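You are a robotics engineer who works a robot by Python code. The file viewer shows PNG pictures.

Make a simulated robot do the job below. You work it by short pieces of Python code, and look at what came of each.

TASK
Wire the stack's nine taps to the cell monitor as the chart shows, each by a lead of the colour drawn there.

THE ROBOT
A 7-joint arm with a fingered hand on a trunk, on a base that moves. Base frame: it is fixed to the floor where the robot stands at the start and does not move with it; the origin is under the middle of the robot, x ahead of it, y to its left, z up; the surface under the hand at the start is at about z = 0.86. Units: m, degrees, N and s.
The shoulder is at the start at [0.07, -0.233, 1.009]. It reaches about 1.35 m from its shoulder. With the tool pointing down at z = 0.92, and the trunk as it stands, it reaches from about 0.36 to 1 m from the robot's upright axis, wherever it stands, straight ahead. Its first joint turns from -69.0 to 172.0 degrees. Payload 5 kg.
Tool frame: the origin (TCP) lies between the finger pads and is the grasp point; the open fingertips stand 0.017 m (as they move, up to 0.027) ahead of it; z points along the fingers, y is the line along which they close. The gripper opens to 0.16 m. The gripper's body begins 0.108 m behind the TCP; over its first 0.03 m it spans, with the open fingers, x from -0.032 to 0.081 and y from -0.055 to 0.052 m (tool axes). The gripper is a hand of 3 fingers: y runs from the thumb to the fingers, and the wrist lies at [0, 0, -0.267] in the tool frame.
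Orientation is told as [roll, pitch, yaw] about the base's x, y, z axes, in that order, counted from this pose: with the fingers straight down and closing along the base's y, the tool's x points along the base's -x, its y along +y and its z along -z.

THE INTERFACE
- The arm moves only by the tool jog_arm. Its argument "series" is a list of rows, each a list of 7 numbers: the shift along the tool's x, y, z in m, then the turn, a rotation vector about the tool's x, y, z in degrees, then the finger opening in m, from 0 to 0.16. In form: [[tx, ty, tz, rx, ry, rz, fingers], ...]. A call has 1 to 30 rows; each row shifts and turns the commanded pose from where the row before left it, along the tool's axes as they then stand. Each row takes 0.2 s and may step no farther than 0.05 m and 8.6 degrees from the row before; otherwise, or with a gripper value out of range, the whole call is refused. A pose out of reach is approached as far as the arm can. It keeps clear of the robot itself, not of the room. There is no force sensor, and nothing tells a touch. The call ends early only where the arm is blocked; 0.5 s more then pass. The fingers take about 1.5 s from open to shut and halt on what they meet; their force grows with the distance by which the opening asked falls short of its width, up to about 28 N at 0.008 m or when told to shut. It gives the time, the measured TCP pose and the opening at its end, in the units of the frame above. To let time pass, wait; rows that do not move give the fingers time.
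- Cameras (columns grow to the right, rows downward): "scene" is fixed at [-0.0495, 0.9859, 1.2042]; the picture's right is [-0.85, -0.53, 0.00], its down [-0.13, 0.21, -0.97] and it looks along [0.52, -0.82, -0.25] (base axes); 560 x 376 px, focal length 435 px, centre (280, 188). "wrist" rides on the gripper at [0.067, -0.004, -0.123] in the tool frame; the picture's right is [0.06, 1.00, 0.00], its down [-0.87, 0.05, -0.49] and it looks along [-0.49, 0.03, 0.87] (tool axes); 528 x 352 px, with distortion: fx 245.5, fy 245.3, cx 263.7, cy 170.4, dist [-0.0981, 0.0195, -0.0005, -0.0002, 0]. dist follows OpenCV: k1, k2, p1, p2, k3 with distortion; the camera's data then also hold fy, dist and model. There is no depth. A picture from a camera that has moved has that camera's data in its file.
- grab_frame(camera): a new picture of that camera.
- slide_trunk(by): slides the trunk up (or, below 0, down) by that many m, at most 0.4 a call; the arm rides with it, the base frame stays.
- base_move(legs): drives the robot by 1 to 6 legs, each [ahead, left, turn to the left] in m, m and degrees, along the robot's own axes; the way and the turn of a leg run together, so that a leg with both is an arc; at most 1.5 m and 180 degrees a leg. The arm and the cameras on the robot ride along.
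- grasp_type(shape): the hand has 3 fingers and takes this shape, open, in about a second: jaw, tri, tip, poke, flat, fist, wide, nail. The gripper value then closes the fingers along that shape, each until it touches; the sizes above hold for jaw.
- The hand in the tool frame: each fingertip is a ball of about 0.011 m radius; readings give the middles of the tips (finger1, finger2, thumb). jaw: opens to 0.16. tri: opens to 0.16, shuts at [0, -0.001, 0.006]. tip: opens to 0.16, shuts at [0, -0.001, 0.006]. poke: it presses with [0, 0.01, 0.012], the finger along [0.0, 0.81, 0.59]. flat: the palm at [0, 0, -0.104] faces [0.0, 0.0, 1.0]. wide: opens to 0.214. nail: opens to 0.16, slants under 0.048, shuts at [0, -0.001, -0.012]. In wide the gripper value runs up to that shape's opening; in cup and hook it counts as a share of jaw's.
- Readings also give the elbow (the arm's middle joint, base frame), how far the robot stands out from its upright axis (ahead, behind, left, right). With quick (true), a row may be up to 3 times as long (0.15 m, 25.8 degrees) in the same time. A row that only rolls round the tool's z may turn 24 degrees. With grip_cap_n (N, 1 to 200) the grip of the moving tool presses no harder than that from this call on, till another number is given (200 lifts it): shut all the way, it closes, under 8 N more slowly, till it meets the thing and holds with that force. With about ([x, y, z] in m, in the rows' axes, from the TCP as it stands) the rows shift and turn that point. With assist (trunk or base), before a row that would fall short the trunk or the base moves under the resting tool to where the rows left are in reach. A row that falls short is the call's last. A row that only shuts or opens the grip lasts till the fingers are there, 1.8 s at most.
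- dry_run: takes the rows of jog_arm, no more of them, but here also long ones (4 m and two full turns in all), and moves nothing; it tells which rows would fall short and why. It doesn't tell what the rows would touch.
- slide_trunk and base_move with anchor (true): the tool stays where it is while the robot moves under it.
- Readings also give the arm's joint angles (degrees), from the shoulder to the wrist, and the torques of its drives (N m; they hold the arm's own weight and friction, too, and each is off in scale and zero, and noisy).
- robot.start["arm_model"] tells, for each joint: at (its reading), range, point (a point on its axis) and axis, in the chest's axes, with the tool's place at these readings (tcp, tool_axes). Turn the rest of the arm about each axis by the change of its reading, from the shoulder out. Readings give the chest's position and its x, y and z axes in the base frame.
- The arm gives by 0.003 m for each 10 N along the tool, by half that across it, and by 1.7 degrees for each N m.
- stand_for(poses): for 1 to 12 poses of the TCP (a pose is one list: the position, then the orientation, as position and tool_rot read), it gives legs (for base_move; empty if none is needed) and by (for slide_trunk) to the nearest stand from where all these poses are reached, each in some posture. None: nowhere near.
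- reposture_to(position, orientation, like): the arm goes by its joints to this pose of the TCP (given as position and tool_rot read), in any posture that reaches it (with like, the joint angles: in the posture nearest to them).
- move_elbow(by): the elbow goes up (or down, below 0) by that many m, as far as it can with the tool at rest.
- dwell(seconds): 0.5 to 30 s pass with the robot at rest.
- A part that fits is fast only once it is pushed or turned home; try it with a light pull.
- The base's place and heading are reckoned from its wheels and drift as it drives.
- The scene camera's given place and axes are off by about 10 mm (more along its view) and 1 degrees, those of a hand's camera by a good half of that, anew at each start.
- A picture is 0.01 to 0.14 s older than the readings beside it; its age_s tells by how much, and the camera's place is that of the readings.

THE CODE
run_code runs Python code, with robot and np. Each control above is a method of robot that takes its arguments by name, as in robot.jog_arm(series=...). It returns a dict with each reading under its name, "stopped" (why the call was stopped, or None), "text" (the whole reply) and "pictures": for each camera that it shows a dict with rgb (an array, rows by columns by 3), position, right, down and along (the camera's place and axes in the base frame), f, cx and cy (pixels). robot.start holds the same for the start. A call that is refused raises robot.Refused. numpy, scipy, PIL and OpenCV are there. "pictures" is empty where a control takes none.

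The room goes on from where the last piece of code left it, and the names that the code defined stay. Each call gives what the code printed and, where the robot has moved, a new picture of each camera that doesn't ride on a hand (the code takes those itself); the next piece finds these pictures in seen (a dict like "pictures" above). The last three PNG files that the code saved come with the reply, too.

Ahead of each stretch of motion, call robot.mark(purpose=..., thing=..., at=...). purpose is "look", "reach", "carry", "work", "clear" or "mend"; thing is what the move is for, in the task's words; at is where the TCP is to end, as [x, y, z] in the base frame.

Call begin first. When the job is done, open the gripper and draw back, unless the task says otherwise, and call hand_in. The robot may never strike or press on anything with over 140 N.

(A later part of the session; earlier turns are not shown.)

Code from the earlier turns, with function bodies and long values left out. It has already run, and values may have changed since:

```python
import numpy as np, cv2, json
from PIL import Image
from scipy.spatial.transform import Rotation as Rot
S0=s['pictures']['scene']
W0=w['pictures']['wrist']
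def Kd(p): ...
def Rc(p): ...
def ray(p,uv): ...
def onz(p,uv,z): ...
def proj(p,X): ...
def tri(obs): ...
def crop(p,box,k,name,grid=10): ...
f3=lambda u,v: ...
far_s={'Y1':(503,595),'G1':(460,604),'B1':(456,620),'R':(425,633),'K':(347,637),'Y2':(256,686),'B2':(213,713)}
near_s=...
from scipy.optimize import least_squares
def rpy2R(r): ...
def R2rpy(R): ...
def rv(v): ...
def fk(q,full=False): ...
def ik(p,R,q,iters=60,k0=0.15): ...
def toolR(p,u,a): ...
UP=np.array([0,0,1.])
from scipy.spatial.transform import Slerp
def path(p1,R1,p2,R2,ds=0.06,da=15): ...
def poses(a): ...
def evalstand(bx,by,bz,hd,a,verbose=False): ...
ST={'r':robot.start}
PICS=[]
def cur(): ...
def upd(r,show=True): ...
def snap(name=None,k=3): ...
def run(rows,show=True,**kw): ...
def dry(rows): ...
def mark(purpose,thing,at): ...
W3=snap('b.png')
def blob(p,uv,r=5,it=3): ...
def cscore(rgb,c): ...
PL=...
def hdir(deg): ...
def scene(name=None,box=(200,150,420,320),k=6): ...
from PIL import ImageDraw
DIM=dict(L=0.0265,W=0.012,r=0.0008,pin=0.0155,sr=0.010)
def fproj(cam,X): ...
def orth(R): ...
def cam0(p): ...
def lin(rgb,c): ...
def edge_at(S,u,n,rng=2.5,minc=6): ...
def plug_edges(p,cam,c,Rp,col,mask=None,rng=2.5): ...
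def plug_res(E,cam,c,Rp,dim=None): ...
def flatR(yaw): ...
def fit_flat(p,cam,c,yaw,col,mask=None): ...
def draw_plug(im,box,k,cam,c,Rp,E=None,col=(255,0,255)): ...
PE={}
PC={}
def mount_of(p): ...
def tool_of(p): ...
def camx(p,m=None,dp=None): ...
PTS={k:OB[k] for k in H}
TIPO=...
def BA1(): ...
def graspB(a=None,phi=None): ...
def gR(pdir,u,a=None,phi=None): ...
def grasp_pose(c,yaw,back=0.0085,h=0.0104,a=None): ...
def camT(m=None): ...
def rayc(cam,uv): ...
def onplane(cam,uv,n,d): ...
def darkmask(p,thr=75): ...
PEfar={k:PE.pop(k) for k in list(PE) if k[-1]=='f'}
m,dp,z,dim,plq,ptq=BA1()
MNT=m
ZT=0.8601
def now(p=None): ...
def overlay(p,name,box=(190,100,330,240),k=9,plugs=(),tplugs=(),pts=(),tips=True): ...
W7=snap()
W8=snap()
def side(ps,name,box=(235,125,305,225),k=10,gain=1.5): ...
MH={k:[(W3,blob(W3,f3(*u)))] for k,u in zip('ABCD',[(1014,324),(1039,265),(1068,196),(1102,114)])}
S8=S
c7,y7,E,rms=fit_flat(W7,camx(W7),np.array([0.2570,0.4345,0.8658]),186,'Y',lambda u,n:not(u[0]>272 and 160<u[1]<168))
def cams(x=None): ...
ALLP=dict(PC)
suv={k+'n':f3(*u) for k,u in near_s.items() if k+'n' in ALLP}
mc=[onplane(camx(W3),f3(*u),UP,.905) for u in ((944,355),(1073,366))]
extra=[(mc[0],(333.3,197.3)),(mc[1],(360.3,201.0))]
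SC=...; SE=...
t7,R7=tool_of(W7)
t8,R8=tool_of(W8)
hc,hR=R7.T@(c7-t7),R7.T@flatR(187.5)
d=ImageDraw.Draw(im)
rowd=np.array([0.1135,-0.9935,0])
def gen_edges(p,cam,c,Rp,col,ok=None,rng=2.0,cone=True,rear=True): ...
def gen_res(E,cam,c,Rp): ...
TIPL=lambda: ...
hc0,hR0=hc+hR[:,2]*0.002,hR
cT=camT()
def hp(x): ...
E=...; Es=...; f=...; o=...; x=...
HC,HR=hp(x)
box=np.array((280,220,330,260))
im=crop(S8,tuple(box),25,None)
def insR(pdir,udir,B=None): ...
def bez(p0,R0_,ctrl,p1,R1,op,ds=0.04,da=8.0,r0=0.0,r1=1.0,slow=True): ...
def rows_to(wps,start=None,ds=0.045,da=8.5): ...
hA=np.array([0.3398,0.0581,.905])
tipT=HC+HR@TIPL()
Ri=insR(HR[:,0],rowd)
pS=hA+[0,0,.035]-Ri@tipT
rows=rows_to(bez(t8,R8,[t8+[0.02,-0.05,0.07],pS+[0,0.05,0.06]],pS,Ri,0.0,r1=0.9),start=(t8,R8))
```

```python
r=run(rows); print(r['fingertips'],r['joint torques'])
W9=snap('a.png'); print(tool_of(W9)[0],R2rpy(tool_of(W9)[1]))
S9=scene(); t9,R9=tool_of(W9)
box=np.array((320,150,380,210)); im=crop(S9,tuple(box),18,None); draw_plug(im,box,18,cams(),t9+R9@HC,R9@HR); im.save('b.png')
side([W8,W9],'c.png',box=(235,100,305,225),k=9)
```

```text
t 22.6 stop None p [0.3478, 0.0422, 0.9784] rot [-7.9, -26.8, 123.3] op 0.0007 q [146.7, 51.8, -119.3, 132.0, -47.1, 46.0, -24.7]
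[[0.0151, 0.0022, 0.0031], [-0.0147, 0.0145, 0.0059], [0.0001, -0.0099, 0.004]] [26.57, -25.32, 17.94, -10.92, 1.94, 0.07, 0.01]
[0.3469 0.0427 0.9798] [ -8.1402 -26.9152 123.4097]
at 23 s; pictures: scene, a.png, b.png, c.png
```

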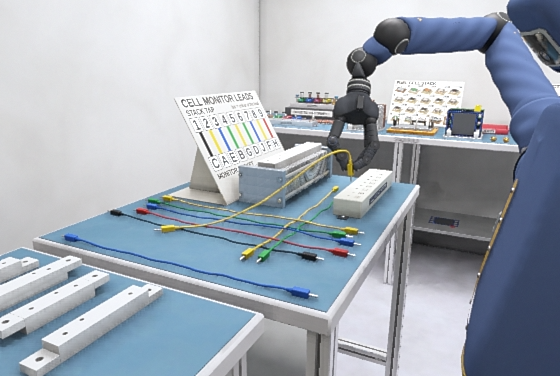

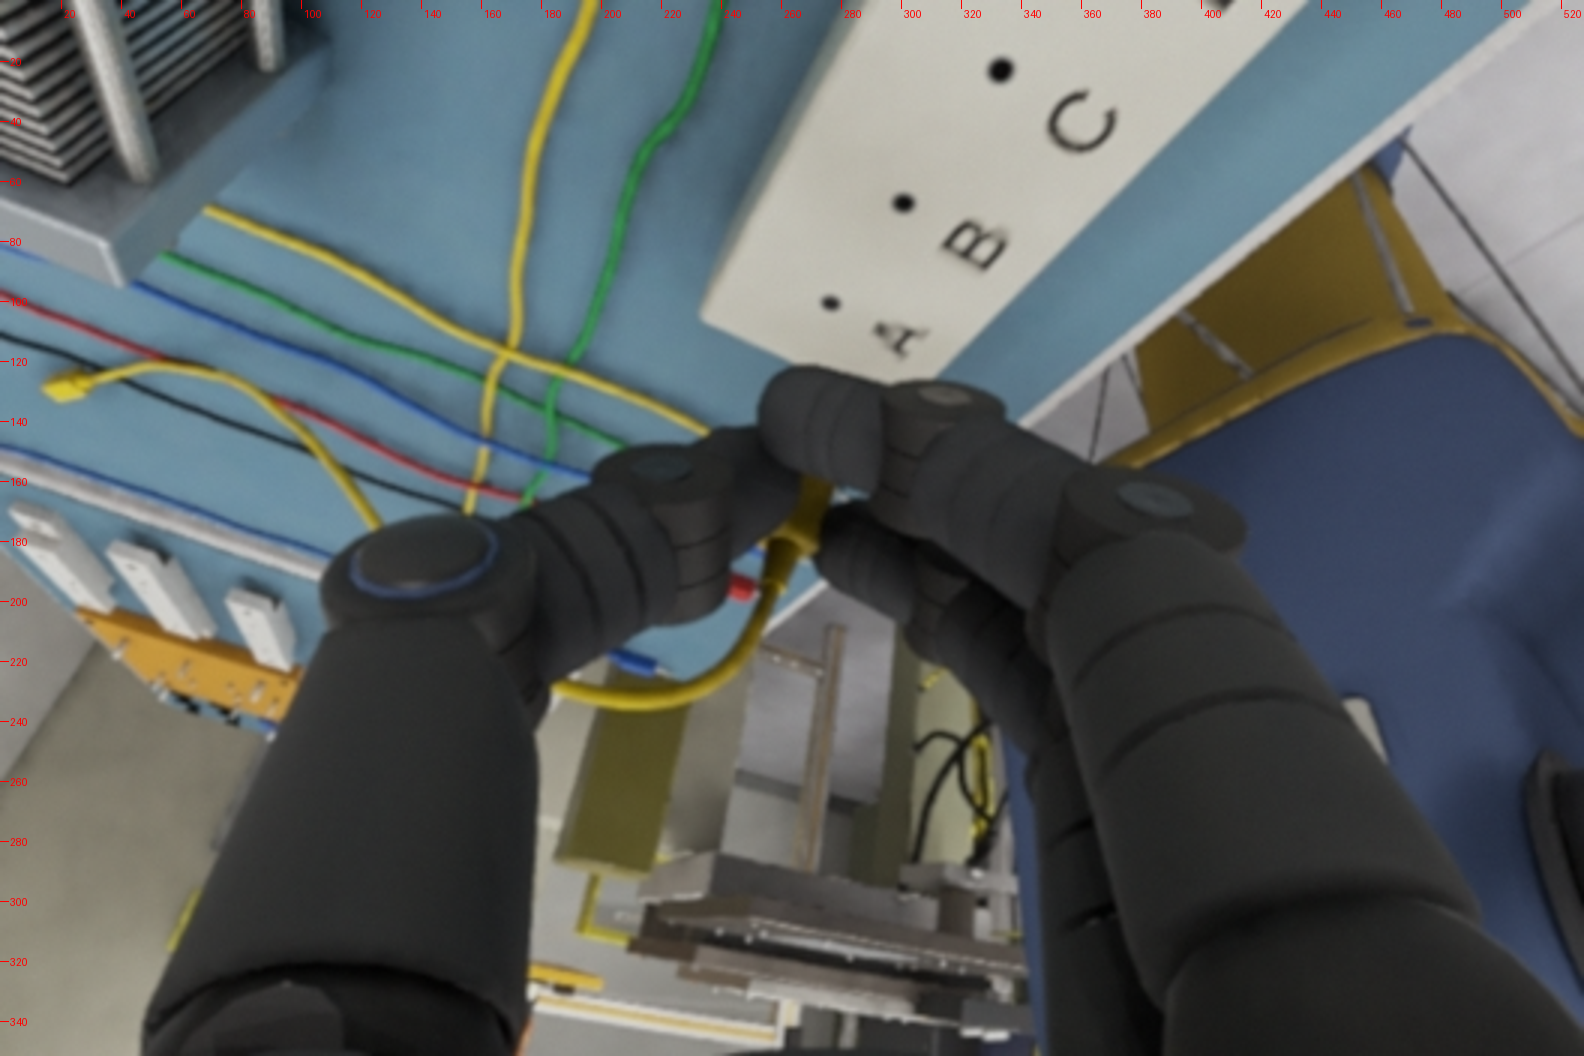

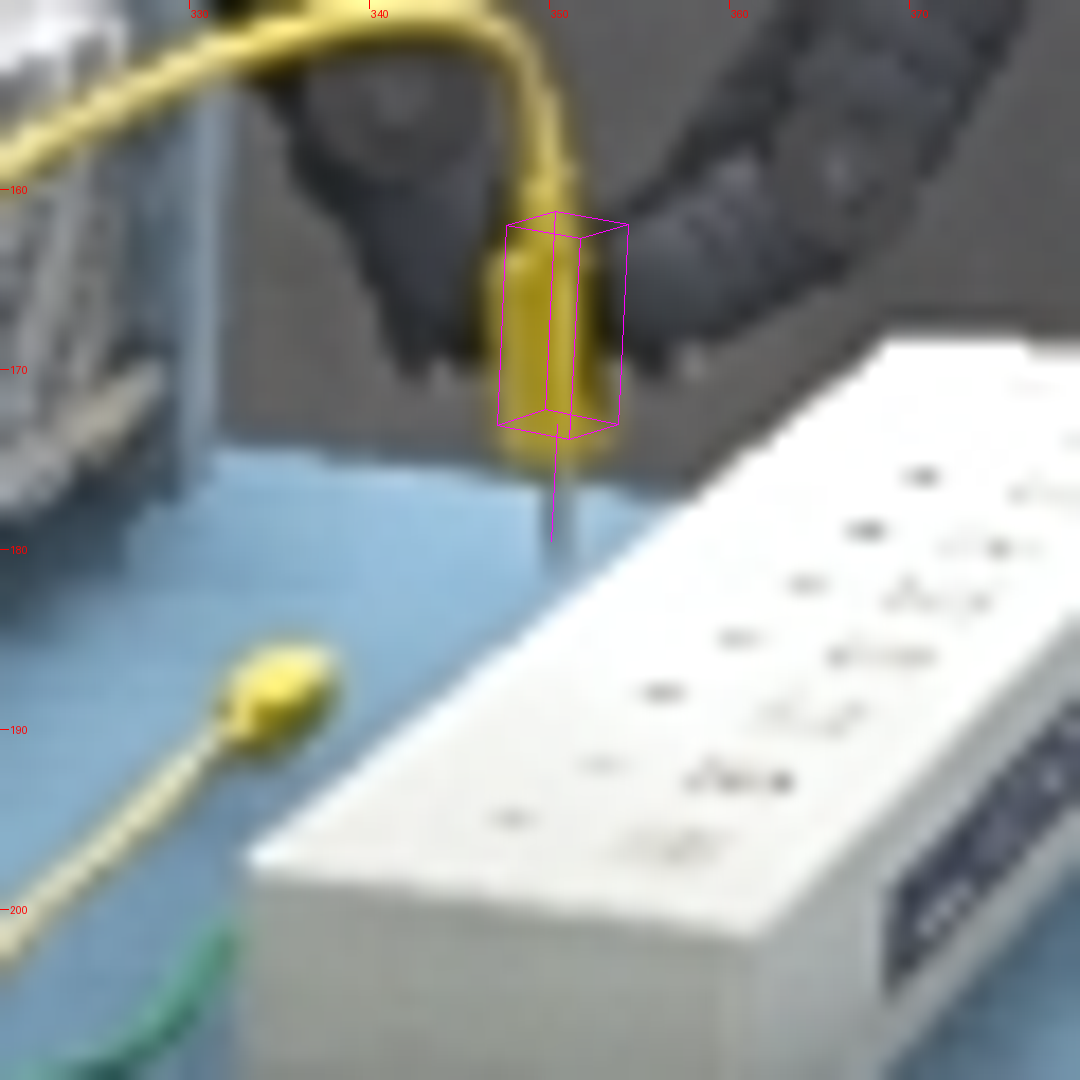

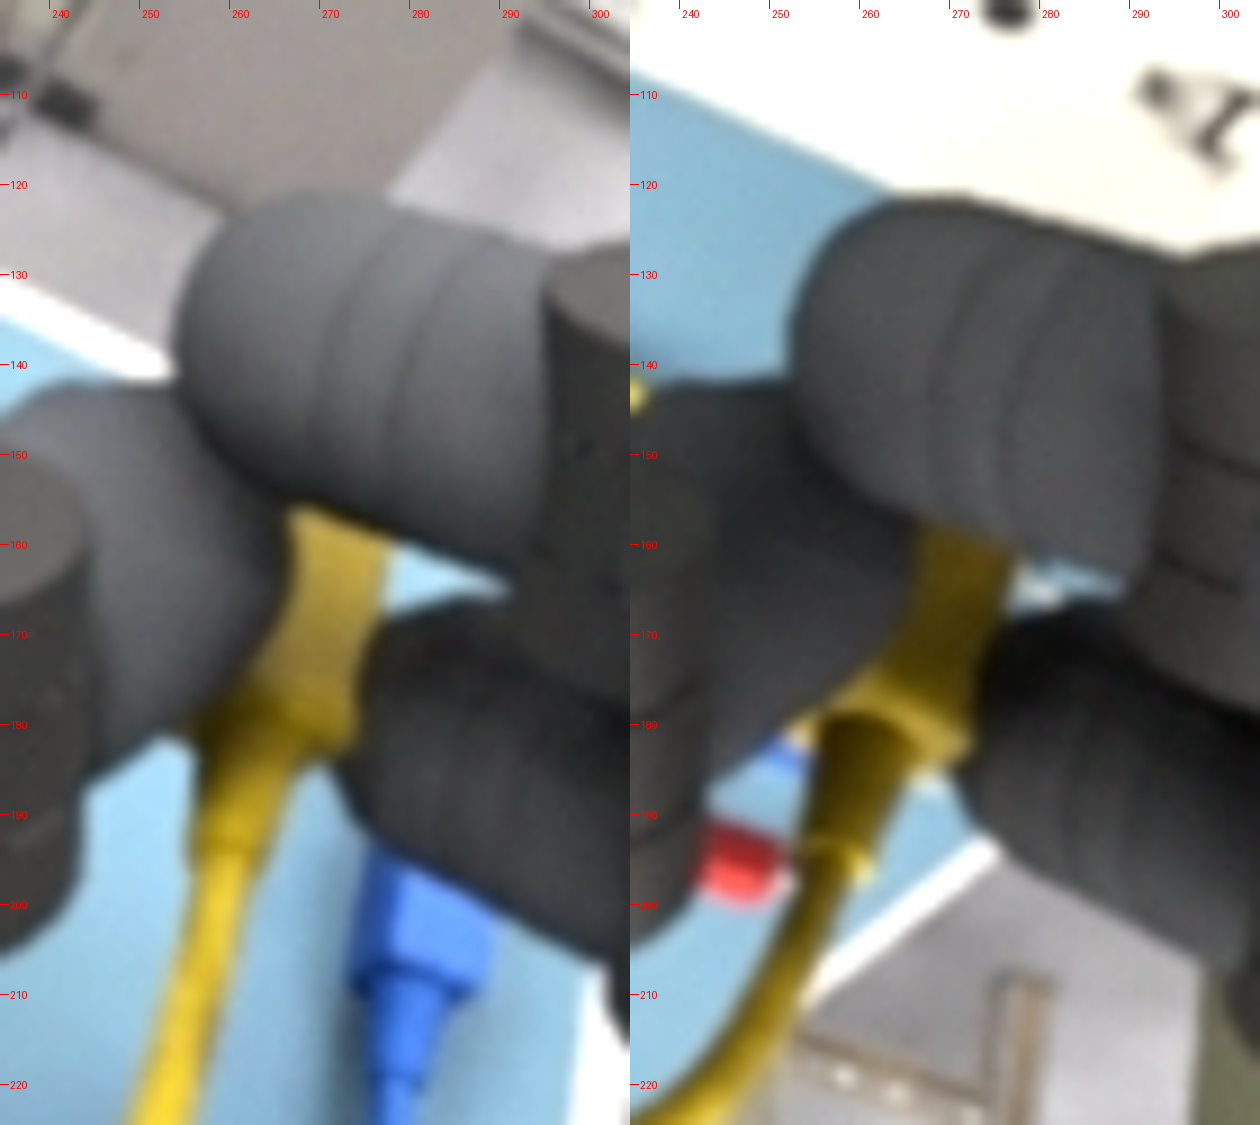

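```python
for k,u in zip('ABC',[(830,302),(903,202),(1000,70)]): MH[k].append((W9,blob(W9,f3(*u),7)))
HOBS=[]  # (row, index, picture, uv)
for i in range(5):
    for p,u in PTS['t%d'%(i+1)]: HOBS.append((0,i,p,u))
for i,k in enumerate('ABCD'):
    for p,u in MH[k]: HOBS.append((1,i,p,u))
SH=[(1,0,(347.9,194.9)),(1,1,(352.8,191.9)),(1,2,(356.2,187.9)),(1,3,(360.5,184.9)),(1,4,(364.2,181.9)),(1,5,(367.6,178.9)),(1,6,(370.7,175.9)),(0,0,(267.2,160.0))]
ROW=np.array([558.2,83.1,970.0,-83.45, 339.8,58.1,905.0,-83.5, 36.0])
def hole(r,i,RW=None):
    RW=ROW if RW is None else RW
    return (RW[4*r:4*r+3]+hdir(RW[4*r+3])*RW[8]*i)/1e3
STIP={'Y2n':(317.6,284.0),'Kn':(323.6,258.8),'Rn':(355.2,254.9),'B1n':(360.7,244.2),'G1n':(352.5,236.2),'Y1n':(364.0,232.6)}
FARO={k:[(p,np.array(f3(*u))) for p,u in PL[k]] for k in PEfar}
def BA2(held=None):
    names=list(PE); pn=[k for k in PTS if k[0]=='b']; fn=list(FARO); n=len(PICS)
    blocks=dict(m=MNT,sc=SC,dp=np.ravel([p.get('dp',np.zeros(6)) for p in PICS]),z=[PC['Y2n'][0][2]*1e3],row=ROW,pl=np.ravel([np.r_[PC[k][0][:2]*1e3,PC[k][1]] for k in names]),pt=np.ravel([ptq[k] for k in pn]),far=np.ravel([ALLP[k][0][:2]*1e3 for k in fn]),dim=[27,11.4,16])
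    if held: blocks['h']=held[0]
    x0=np.concatenate(list(blocks.values())); idx=np.cumsum([0]+[len(v) for v in blocks.values()])
    un=lambda x:{k:x[idx[i]:idx[i+1]] for i,k in enumerate(blocks)}
    def f(x):
        b=un(x); m=b['m']; dp=b['dp'].reshape(n,6); C=[camx(p,m,dp[p['id']]) for p in PICS]; CS=cams(b['sc']); z=b['z'][0]
        dim=dict(L=b['dim'][0]/1e3,W=b['dim'][1]/1e3,pin=b['dim'][2]/1e3,r=.0013)
        r=[m/np.array([4,4,4,.6,.6,.6]),b['sc']/np.array([10,10,10,1.5,1.5,1.5]),[(b['row'][8]-36)/.3]]
        for i in range(n): r.append(dp[i]/(np.array([5,5,.5,.07,.07,.4]) if i==0 else np.array([.5,.5,.5,.07,.07,.07])))
        for k,q in zip(names,b['pl'].reshape(-1,3)):
            c=np.r_[q[:2],z]/1e3; Rp=flatR(q[2]); tip=c+Rp[:,0]*(dim['L']/2+dim['pin'])
            for p,E in PE[k]: r.append(plug_res(E,C[p['id']],c,Rp,dim)/0.9)
            for p,u in TIPO.get(k,[]): r.append((fproj(C[p['id']],tip)[0]-u)/0.4)
            if k in SE: r.append(plug_res(SE[k],CS,c,Rp,dim)/1.0)
            if k in STIP: r.append((fproj(CS,tip)[0]-STIP[k])/0.3)
            r.append((fproj(CS,c)[0]-suv[k])/0.5)
        for k,X in zip(pn,b['pt'].reshape(-1,3)):
            for p,u in PTS[k]: r.append((fproj(C[p['id']],X/1e3)[0]-u)/0.25)
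        for k,X in zip(fn,b['far'].reshape(-1,2)):
            X=np.r_[X,z]/1e3
            for p,u in FARO[k]: r.append((fproj(C[p['id']],X)[0]-u)/0.5)
            r.append((fproj(CS,X)[0]-suv[k])/0.4)
        for rr,i,p,u in HOBS: r.append((fproj(C[p['id']],hole(rr,i,b['row']))[0]-u)/0.15)
        for rr,i,u in SH: r.append((fproj(CS,hole(rr,i,b['row']))[0]-u)/0.35)
        if held: r.append(held[1](b['h'],camT(m),C,CS))
        return np.concatenate(r)
    o=least_squares(f,x0,loss='soft_l1',x_scale='jac'); sd=un(np.sqrt(np.diag(np.linalg.inv(o.jac.T@o.jac)))); b=un(o.x)
    for k in ('m','sc','z','row','dim','h'):
        if k in b: print(k,b[k].round(2),'+-',sd[k].round(2))
    print(b['dp'].reshape(n,6).round(2)); print(np.sqrt(np.mean(o.fun**2)))
    return b,o
def accept(b):
    global MNT,SC,ROW,ZT
    MNT=b['m'].copy();SC=b['sc'].copy();ROW=b['row'].copy(); ZT=(b['z'][0]-b['dim'][1]/2)/1e3
    for p,d in zip(PICS,b['dp'].reshape(-1,6)): p['dp']=d.copy()
    for k,q in zip(PE,b['pl'].reshape(-1,3)): PC[k]=(np.r_[q[:2],b['z'][0]]/1e3,q[2])
    for k,q in zip(FARO,b['far'].reshape(-1,2)): ALLP[k]=(np.r_[q,b['z'][0]]/1e3,5.)
b,o=BA2(); accept(b)
print([(fproj(cams(),hole(rr,i))[0]-u).round(2) for rr,i,u in SH]); print([(fproj(camx(p),hole(rr,i))[0]-u).round(2) for rr,i,p,u in HOBS])
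```

```text
m [ 0.73  0.15 -5.27  0.08  0.01  0.34] +- [0.76 0.88 0.84 0.1  0.1  0.11]
sc [-7.21  9.32  0.08 -1.29  0.06 -0.45] +- [2.35 2.11 2.06 0.1  0.15 0.07]
z [866.69] +- [0.85]
row [557.97  81.71 970.01 -83.52 339.47  56.73 905.15 -83.52  35.95] +- [0.63 0.7  0.81 0.14 0.77 0.85 0.86 0.16 0.08]
dim [27.11 11.37 16.08] +- [0.26 0.06 0.19]
[[ 1.45 -7.56 -0.45  0.02 -0.   -0.26]
 [ 0.25  0.14  0.15 -0.01 -0.05 -0.01]
 [-0.69 -0.05  0.37  0.01  0.07 -0.01]
 [-0.21 -0.48  0.11 -0.04 -0.01  0.02]
 [ 0.05 -0.16 -0.01 -0.01 -0.01  0.03]
 [-0.01 -0.04 -0.   -0.   -0.    0.02]
 [ 0.   -0.    0.   -0.   -0.   -0.  ]
 [-0.    0.   -0.    0.   -0.    0.  ]
 [-0.   -0.   -0.    0.    0.   -0.  ]
 [ 0.45  1.58 -0.21  0.01 -0.01  0.01]]
0.4564065613618276
[array([0.21, 0.29]), array([-0.35, -0.39]), array([0.34, 0.13]), array([-0.09, -0.15]), array([-0.13, -0.27]), array([-0.06, -0.22]), array([ 0.14, -0.02]), array([-0.04, -0.06])]
[array([-0.01, -0.05]), array([ 0.09, -0.03]), array([0.03, 0.01]), array([-0.  ,  0.01]), array([-0.06,  0.09]), array([0.06, 0.02]), array([-0.03, -0.04]), array([0.03, 0.09]), array([-0.  , -0.01]), array([-0.03,  0.08]), array([-0.  , -0.02]), array([0.09, 0.02]), array([-0.1 , -0.08]), array([-0.02, -0.03]), array([ 0.01, -0.04]), array([-0.01, -0.  ]), array([ 0.01, -0.04]), array([ 0.02, -0.03]), array([-0.02, -0.01]), array([ 0.01, -0.01]), array([ 0.03, -0.01]), array([-0.05,  0.03]), array([0.02, 0.02])]
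at 23 s; pictures: none, as the robot has not moved
```

```python
def toolx(p):
    t,R=tool_of(p); dp=p.get('dp',np.zeros(6)); return t+dp[:3]/1e3,rv(np.radians(dp[3:]))@R
cT=camT(); t8,R8=toolx(W8); t9,R9=toolx(W9)
hc0,hR0=HC.copy(),HR.copy(); x=np.zeros(12)
def hp2(x):
    c1,R1=hp(x[:6]); piv=c1+R1@np.array([-.009,0,.004]); Rd=R1@rv(np.radians(x[9:]))@R1.T
    return (c1,R1),(piv+Rd@(c1-piv)+R1@x[6:9]/1e3,Rd@R1)
x[11]=-4
ok8=lambda u,n:(u[0]>272 and 161<u[1]<168)
for it in range(3):
    a,b_=hp2(x); E8=gen_edges(W8,cT,*a,'Y',ok8,2); E9=gen_edges(W9,cT,*b_,'Y',ok8,2,rear=False)
    Es8=gen_edges(S8,cams(),t8+R8@a[0],R8@a[1],'Y',lambda u,n:u[0]>299,1.5,False,False)
    def f(x):
        a,b_=hp2(x); c8,Q8=t8+R8@a[0],R8@a[1]; c9,Q9=t9+R9@b_[0],R9@b_[1]
        return np.r_[gen_res(E8,cT,*a)/.6,gen_res(E9,cT,*b_)/.6,gen_res(Es8,cams(),c8,Q8)/.8,(fproj(cams(),c8+Q8@TIPL())[0]-[315.5,246.5])/.25,
          (fproj(cams(),c9+Q9@TIPL())[0]-[350.5,180.7])/[.2,.5],(fproj(cams(),c9+Q9@[.0135,0,0])[0]-[350.4,174.5])/[.3,.4],(fproj(cams(),c9+Q9@[-.0235,0,0])[0]-[350.0,159.5])/[.3,1.],
          (fproj(cT,b_[0]+b_[1]@[-.0235,0,0])[0]-[257.0,195.5])/.4,(fproj(cT,a[0]+a[1]@[-.0235,0,0])[0]-[259.3,195.3])/.4,
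          x[:6]/np.array([3,3,3,8,5,6]),x[6:]/np.array([.4,.4,.4,3,1.5,6])]
    o=least_squares(f,x,loss='soft_l1'); x=o.x; print(x.round(1),len(E8),len(E9),np.sqrt(np.mean(o.fun**2)))
print(o.fun[-24:].round(1))
(c1,R1),(HC,HR)=hp2(x); tipT=HC+HR@TIPL(); print(tipT,'world tip',t9+R9@tipT,'hole',hole(1,0),'pin dir',R9@HR[:,0])
overlay(W9,'a.png',box=(235,120,305,210),k=12,tplugs=[(HC,HR,E9[:,1:])],tips=False,pts=fproj(cT,[HC+HR@[-.0235,0,0]]))
box=np.array((330,150,370,200)); im=crop(S9,tuple(box),22,None); draw_plug(im,box,22,cams(),t9+R9@HC,R9@HR); im.save('b.png')
```

```text
[ 0.7  0.7  0.2 -0.7 -0.  -0.8 -0.   0.1 -0.4 -0.3 -0.3 -4.4] 26 19 1.357065252748918
[ 0.6  0.8  0.3 -1.2  0.2 -0.8 -0.   0.2 -0.5 -0.3 -0.5 -4.6] 26 18 1.0614146532467799
[ 0.6  0.8  0.3 -0.8  0.3 -0.8 -0.   0.2 -0.5 -0.3 -0.5 -4.7] 26 18 1.0510698105125102
[ 0.3 -0.6 -1.7  0.6 -1.5 -0.2 -2.  -0.4  0.4 -0.1  0.5  2.3  0.2  0.3  0.1 -0.1  0.1 -0.1 -0.1  0.5 -1.2 -0.1 -0.3 -0.8]
[0.0028 0.0085 0.0411] world tip [0.3362 0.0566 0.941 ] hole [0.3395 0.0567 0.9051] pin dir [-0.0945  0.0073 -0.9955]
at 23 s; pictures: a.png, b.png
```

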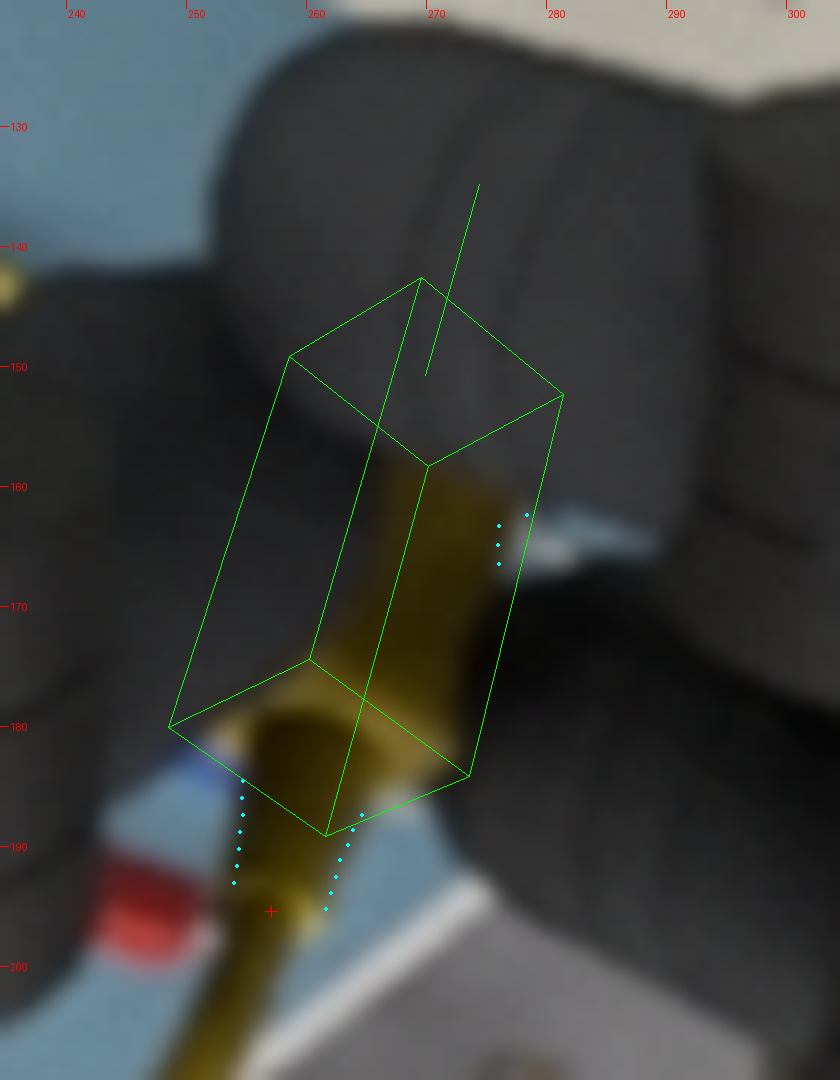

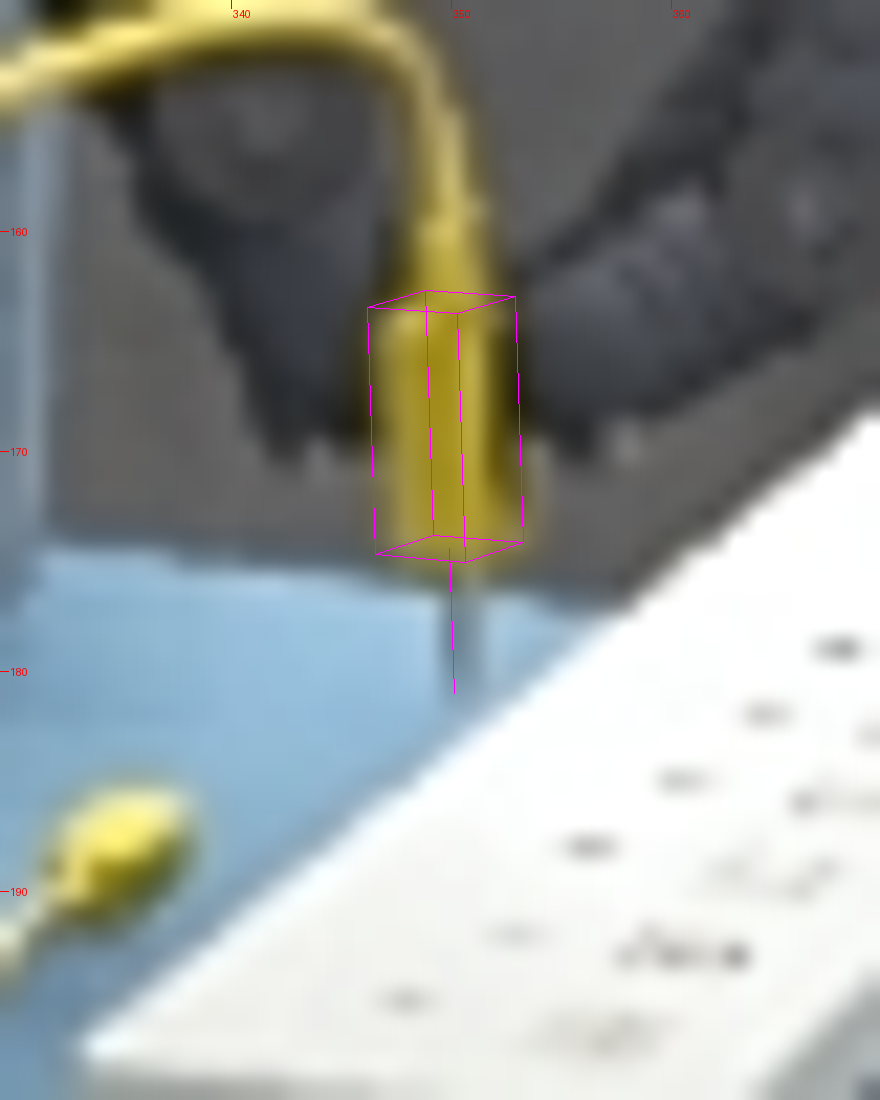

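```python
def see_holes(p,rows=(0,1),skip=()):
    C=camx(p); out=[]; g=p['rgb'].astype(float).mean(2)
    for rr in rows:
        for i in range(9):
            if (rr,i) in skip: continue
            X=hole(rr,i); dep=(X-C[0])@C[1][:,2]
            if dep<0.03: continue
            Y=(X-C[0])@C[1]
            if np.hypot(Y[0],Y[1])/Y[2]>1.4: continue
            u=fproj(C,X)[0]; r_=int(np.ceil(0.0025*245/dep+3.5))
            if not(r_<u[0]<527-r_ and r_<u[1]<351-r_): continue
            try: m=blob(p,u,r_,4)
            except Exception: continue
            iu,iv=np.round(m).astype(int)
            if not(r_<=iu<528-r_ and r_<=iv<352-r_): continue
            w=g[iv-r_:iv+r_+1,iu-r_:iu+r_+1]; ring=np.r_[w[0],w[-1],w[:,0],w[:,-1]]
            if np.linalg.norm(m-u)<0.004*245/dep+1 and ring.min()>0.8*np.median(ring) and ring.min()>100 and g[iv,iu]<0.7*np.median(ring): out.append((rr,i,p,m))
    return out
def localise(p,obs,sig=0.7):
    def f(d): 
        C=camx(p,None,d); return np.r_[np.ravel([(fproj(C,hole(rr,i))[0]-u)/.15 for rr,i,_,u in obs]),d/np.array([sig,sig,sig,.07,.07,.07])]
    o=least_squares(f,np.zeros(6)); p['dp']=o.x; print('holes',[(a,b) for a,b,_,_ in obs],'dp',o.x.round(2),'res',np.abs(o.fun[:-6]).max().round(1) if obs else None)
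def torq(): return np.array(ST['r']['joint torques'])
def force(tau0,tipT=None):
    """force on the tool point (base frame) from the change of joint torques"""
    r=ST['r']; q=np.radians(r['joint angles']); t,R,P,A=fk(q,True); X=t+R@(np.zeros(3) if tipT is None else tipT)
    J=np.cross(A,X-P); sg=np.array([1.3,1.3,1.0,.8,.08,.08,.08]); d=torq()-tau0
    Wt=J/sg[:,None]; F=np.linalg.solve(Wt.T@Wt+np.diag([1/4,1/4,1/400]),Wt.T@(-d/sg)); return np.array(r['chest axes']).T@F
Ri=insR(HR[:,0],hdir(ROW[7])); pS=hole(1,0)+[0,0,.003]-Ri@tipT
r=run(rows_to([(pS+[0,0,.008],Ri,0.0,.015),(pS,Ri,0.0,.006)],start=(t9,R9))); print(r['fingertips'],r['joint torques'])
W10=snap(); ob=see_holes(W10); localise(W10,ob); t10,R10=toolx(W10); print('tip-hole',(t10+R10@tipT-hole(1,0))*1e3)
S10=scene(); box=np.array((330,160,370,205)); im=crop(S10,tuple(box),22,None); draw_plug(im,box,22,cams(),t10+R10@HC,R10@HR); im.save('b.png')
side([W9,W10],'c.png',box=(235,100,305,225),k=9)
```

```text
t 25.2 stop None p [0.3478, 0.0456, 0.9479] rot [-12.7, -23.5, 125.4] op 0.0008 q [145.5, 52.6, -119.2, 136.0, -46.9, 37.9, -25.5]
[[0.0154, 0.0032, 0.0036], [-0.0147, 0.0145, 0.0059], [0.0001, -0.011, 0.0049]] [26.46, -25.86, 18.11, -10.94, 2.02, -0.17, 0.02]
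holes [(1, 1), (1, 2)] dp [-0.13  1.66  0.6   0.01  0.    0.  ] res 0.3
tip-hole [0.3281 2.668  3.4606]
at 25 s; pictures: scene, b.png, c.png
```

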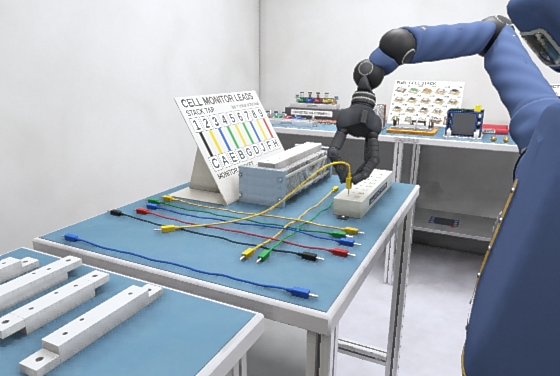

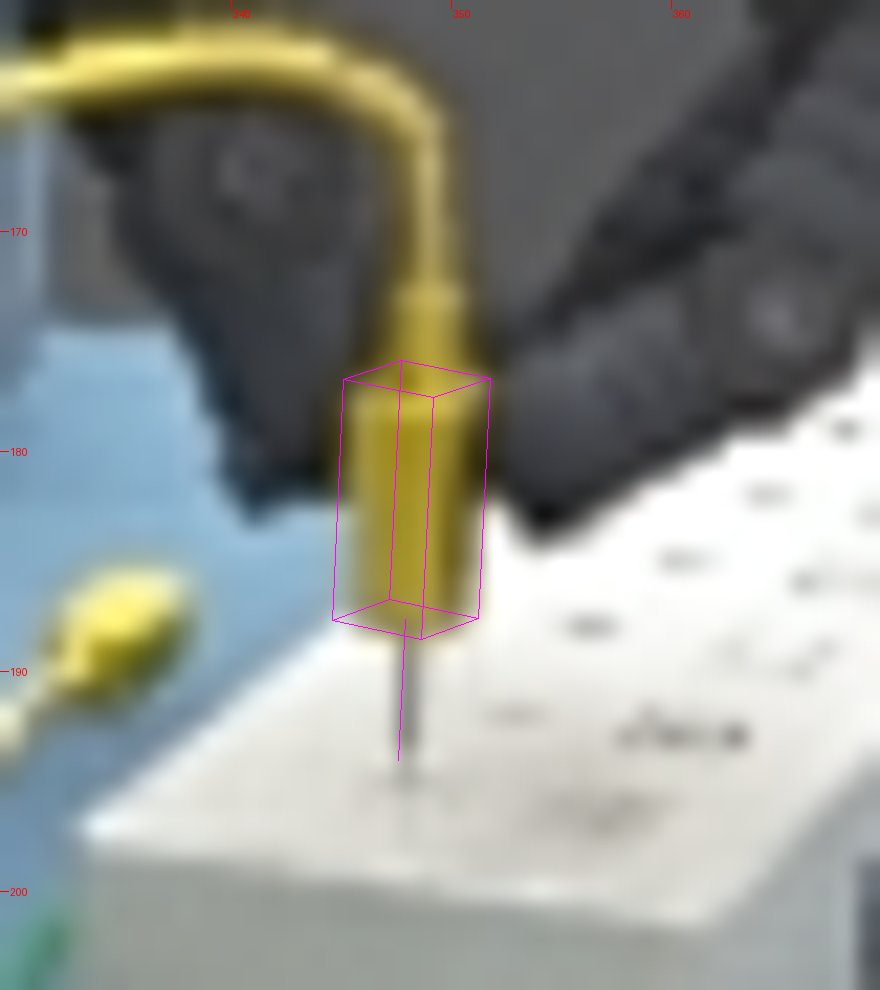

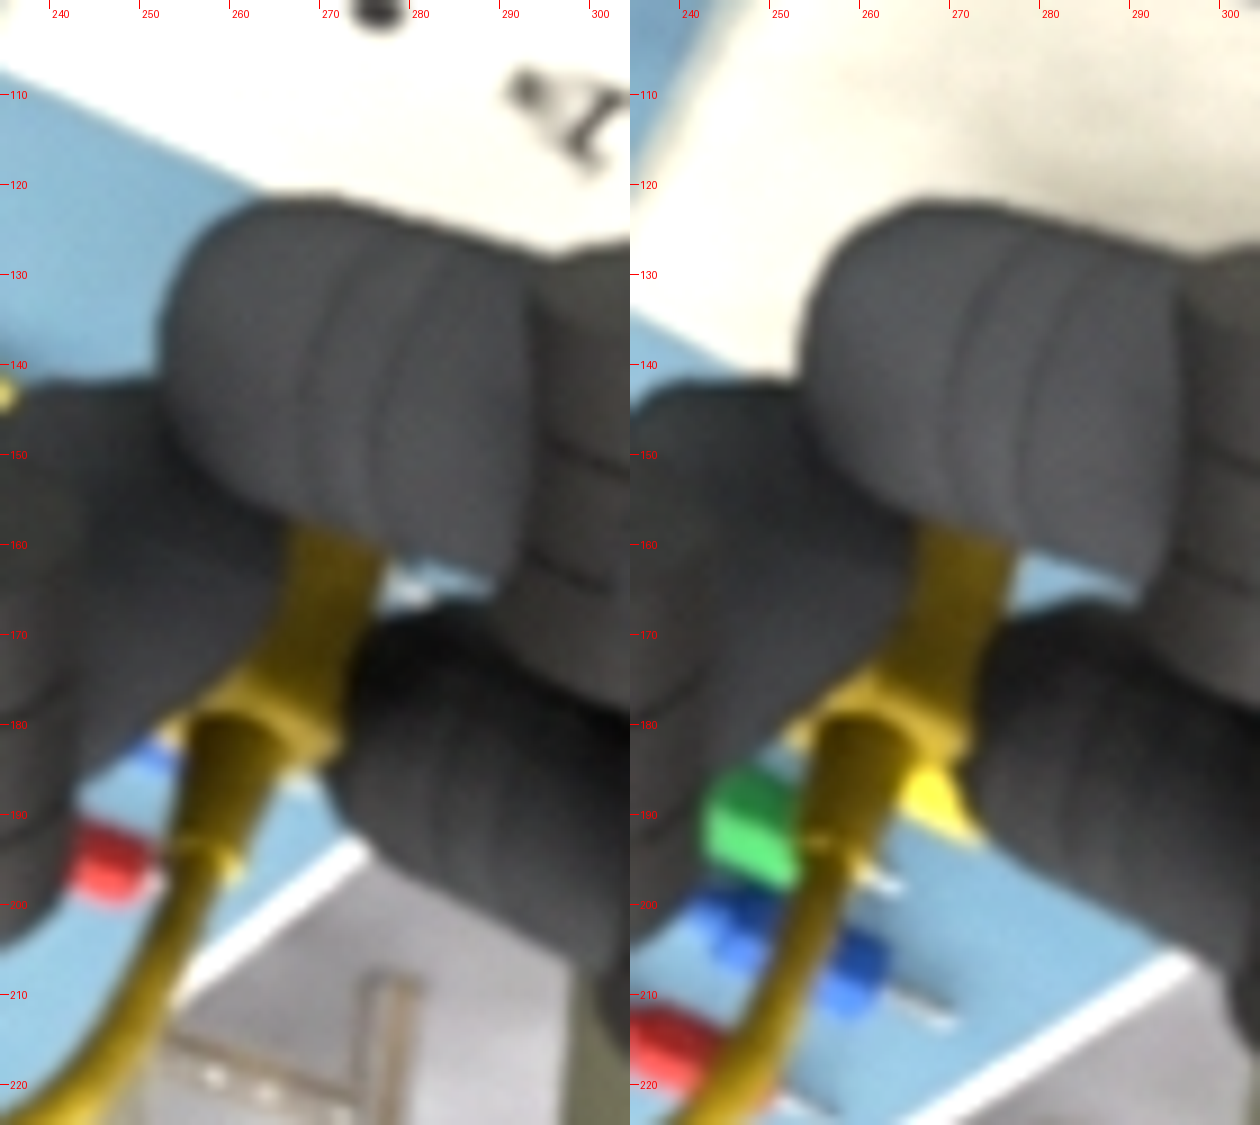

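```python
tipT=tipT+R10.T@np.array([-0.0008,-0.0009,0]); tau0=torq()
def goto_tip(X,W,R=None,op=0.0,ds=0.004,via=(),show=False,**kw):
    t,Rn=toolx(W); R=Rn if R is None else R
    return run(rows_to([(np.array(v)-R@tipT,R,op,ds) for v in (*via,X)],start=(t,Rn)),show,**kw)
def status(H_,name=None,skip=()):
    W=snap(); localise(W,see_holes(W,skip=skip)); t,R=toolx(W)
    print('tip-hole',((t+R@tipT-H_)*1e3).round(2),'tau',torq(),'F',force(tau0,tipT).round(1),'tips',np.ravel(ST['r']['fingertips']),ST['r']['stopped'])
    return W
HA=hole(1,0); mark('work','yellow lead, plug into socket A',HA-R10@tipT-[0,0,.016])
goto_tip(HA+[0,0,0.0008],W10,Ri); W11=status(HA)
def sview(W,name='b.png',k=22,H_=None):
    S=scene(); t,R=toolx(W); u=fproj(cams(),t+R@tipT)[0].round().astype(int); box=np.array((u[0]-20,u[1]-32,u[0]+20,u[1]+10)); im=crop(S,tuple(box),k,None); im2=im.copy(); draw_plug(im2,box,k,cams(),t+R@(tipT-HR@TIPL()),R@HR)
    if H_ is not None:
        d=ImageDraw.Draw(im2); x,y=(fproj(cams(),H_)[0]-box[:2]+.5)*k; d.ellipse([x-k,y-k*.3,x+k,y+k*.3],outline=(255,0,0))
    o=Image.new('RGB',(im.width*2,im.height)); o.paste(im,(0,0)); o.paste(im2,(im.width,0)); o.save(name); return S
sview(W11,H_=HA,k=18)
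```

```text
holes [(1, 1), (1, 2)] dp [-0.78  0.79  0.49  0.01  0.01  0.01] res 0.6
tip-hole [-0.17  0.08  1.12] tau [ 25.92 -25.62  18.55 -10.56   1.92  -0.16   0.  ] F [0.  0.1 0.5] tips [ 0.0154  0.0032  0.0036 -0.0147  0.0145  0.0059  0.0001 -0.011   0.0049] None
at 26 s; pictures: scene, b.png
```

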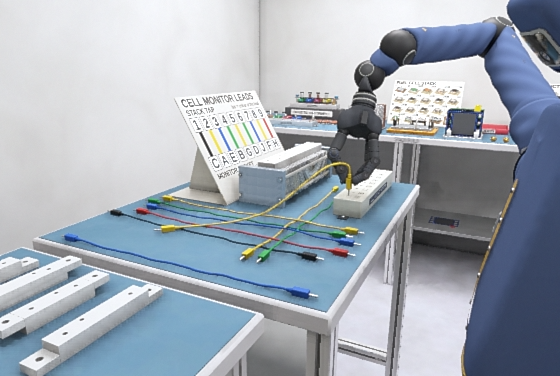

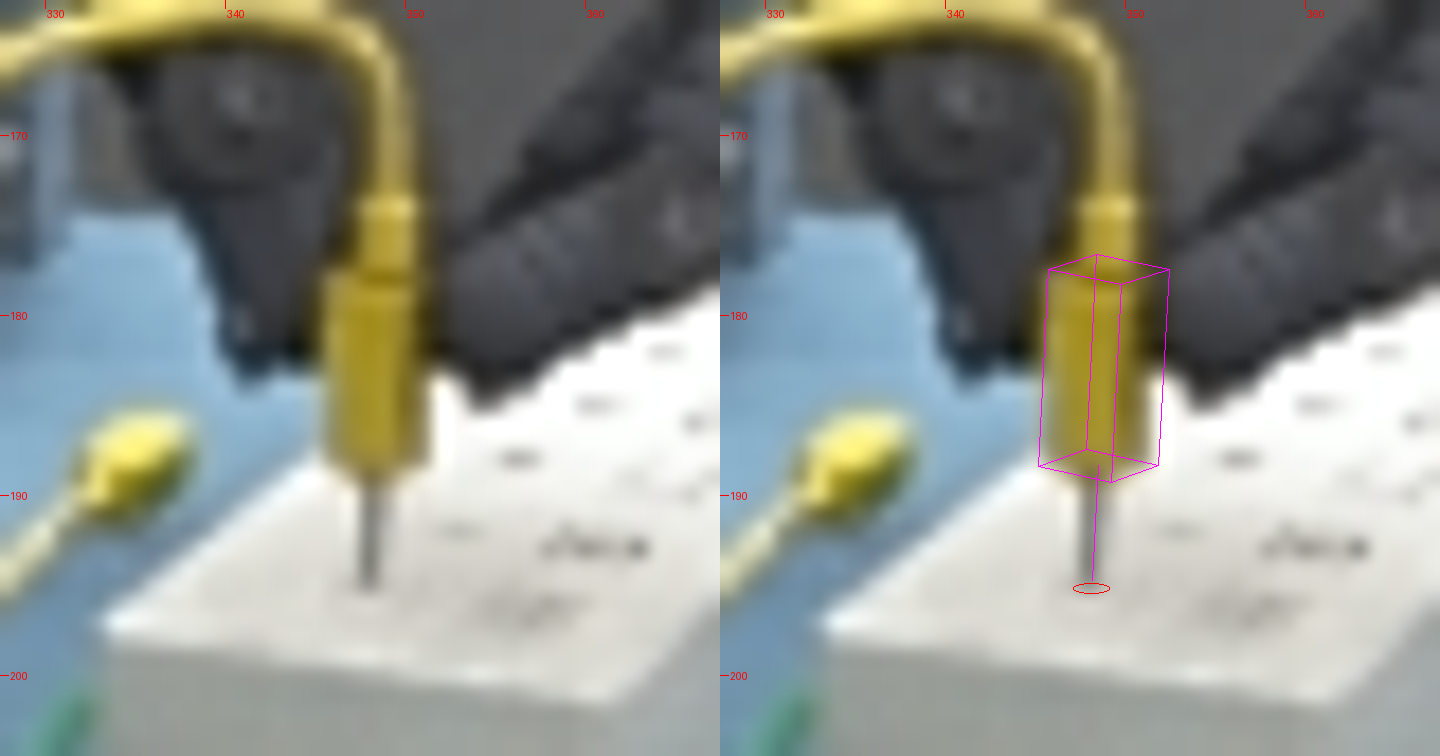

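```python
tau0=torq()
goto_tip(HA+[0,0,-0.003],W11,None,ds=0.002); W12=status(HA); sview(W12,H_=HA,k=18); side([W11,W12],'c.png',box=(235,100,305,225),k=9)
```

```text
holes [(1, 1), (1, 2)] dp [ 0.15  1.1  -0.06  0.   -0.    0.01] res 0.4
tip-hole [-0.25 -0.25 -2.41] tau [ 26.01 -26.28  18.37 -10.73   2.22  -0.38  -0.01] F [-0.5 -1.2  0.4] tips [ 0.0154  0.0032  0.0036 -0.0147  0.0145  0.0059  0.0001 -0.011   0.0049] None
at 27 s; pictures: scene, b.png, c.png
```

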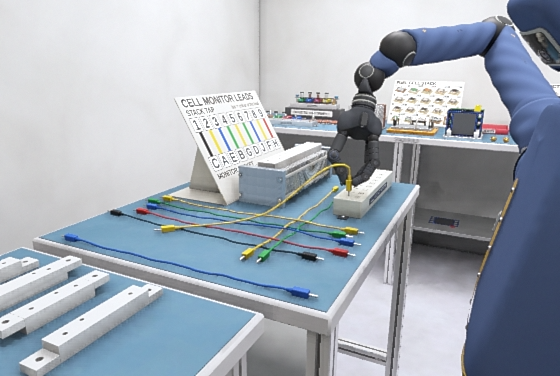

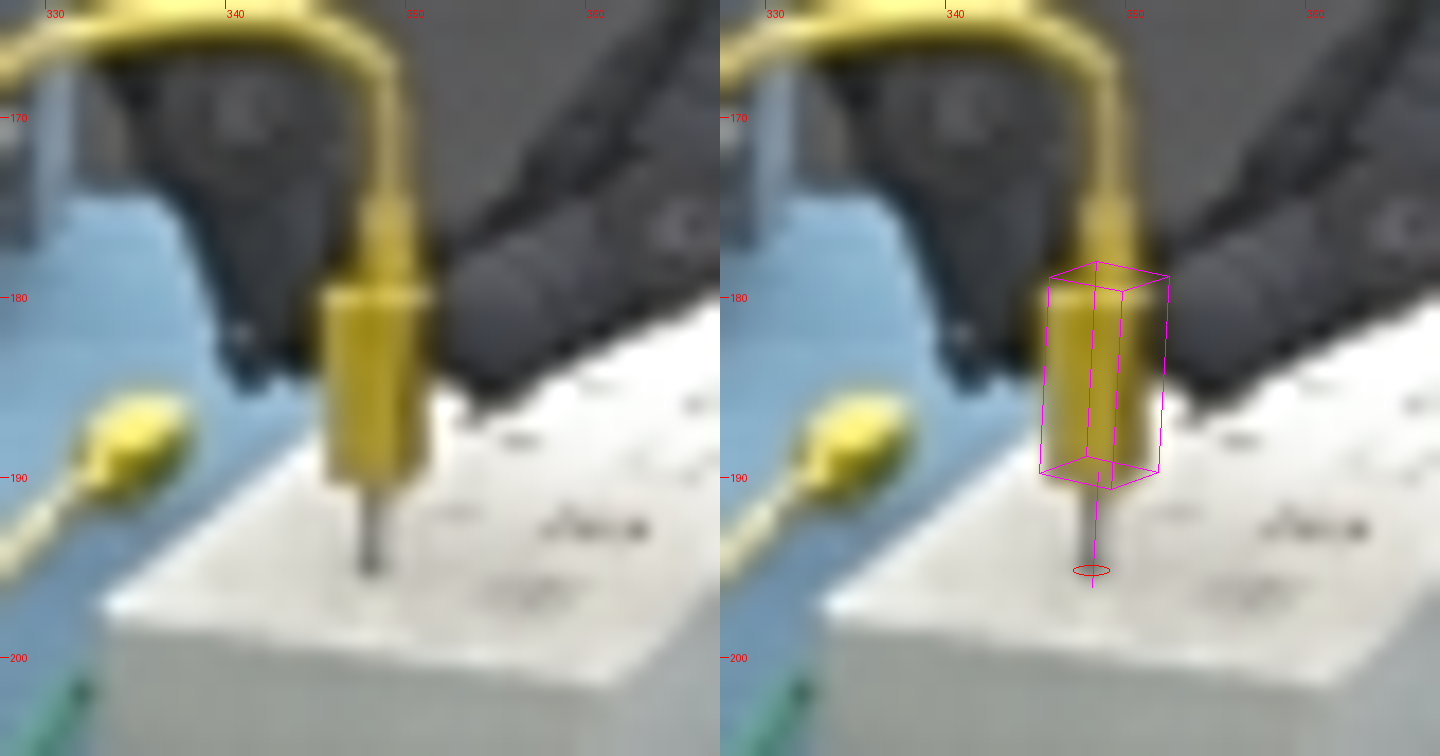

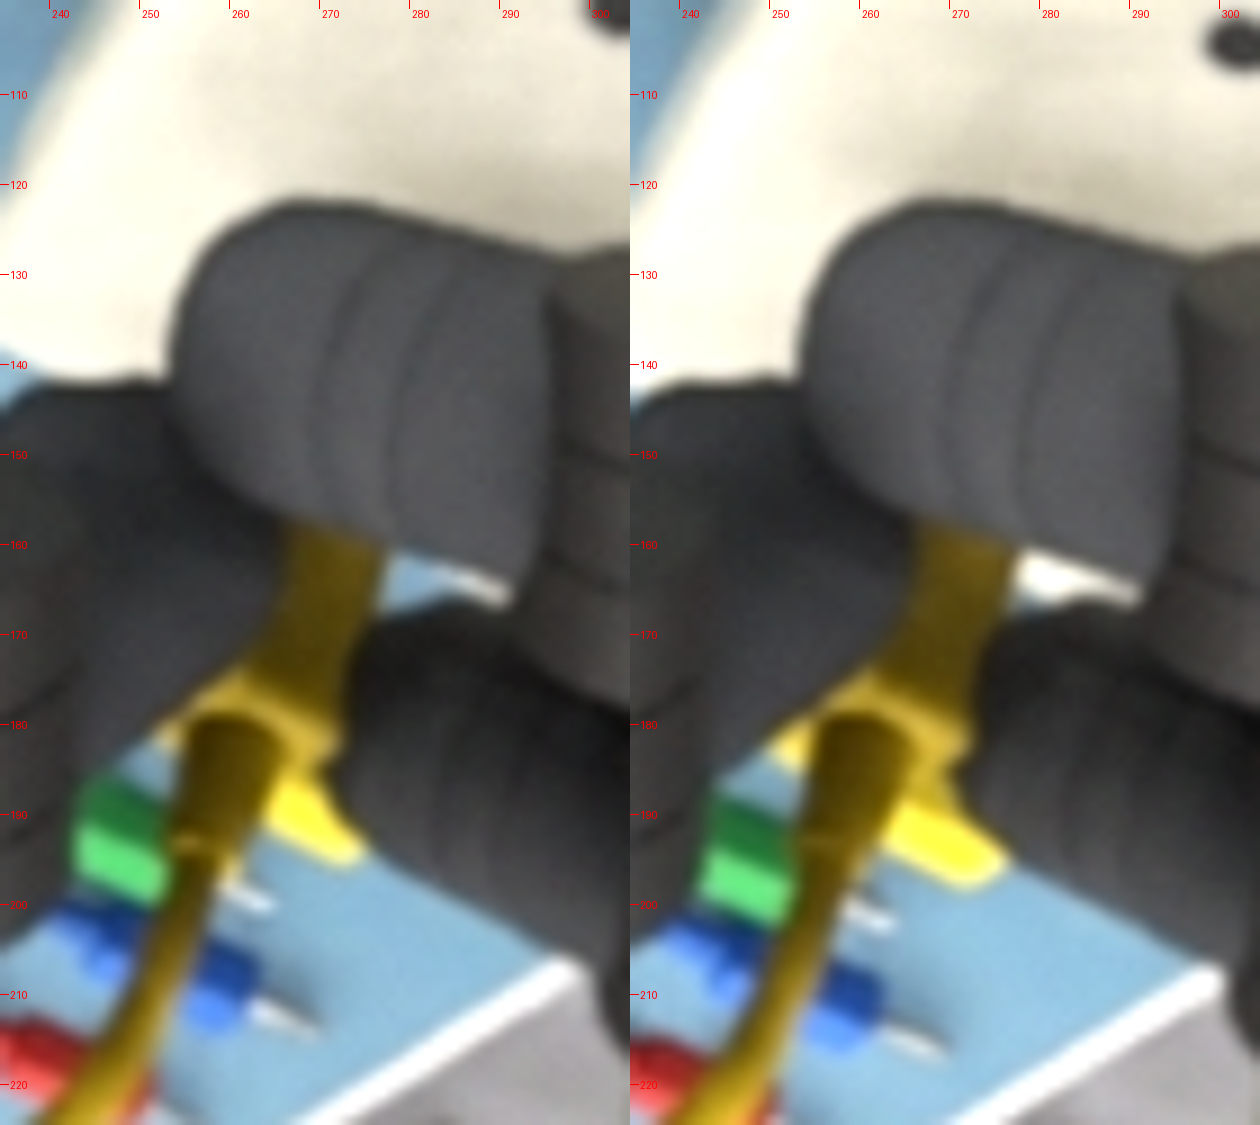

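```python
goto_tip(HA+[-0.0003,-0.0006,-0.010],W12,None,ds=0.003); W13=status(HA); sview(W13,H_=HA,k=18); side([W12,W13],'c.png',box=(235,100,305,225),k=9)
```

```text
holes [(1, 1), (1, 2)] dp [-0.02  1.47  0.21  0.01  0.    0.02] res 0.6
tip-hole [-0.23 -0.11 -9.87] tau [ 24.81 -26.88  16.24  -8.72   1.54  -0.33   0.01] F [-0.3 -1.3  5.2] tips [ 0.015  -0.001   0.0021 -0.0147  0.0145  0.0059  0.0003 -0.0102  0.0043] None
at 28 s; pictures: scene, b.png, c.png
```

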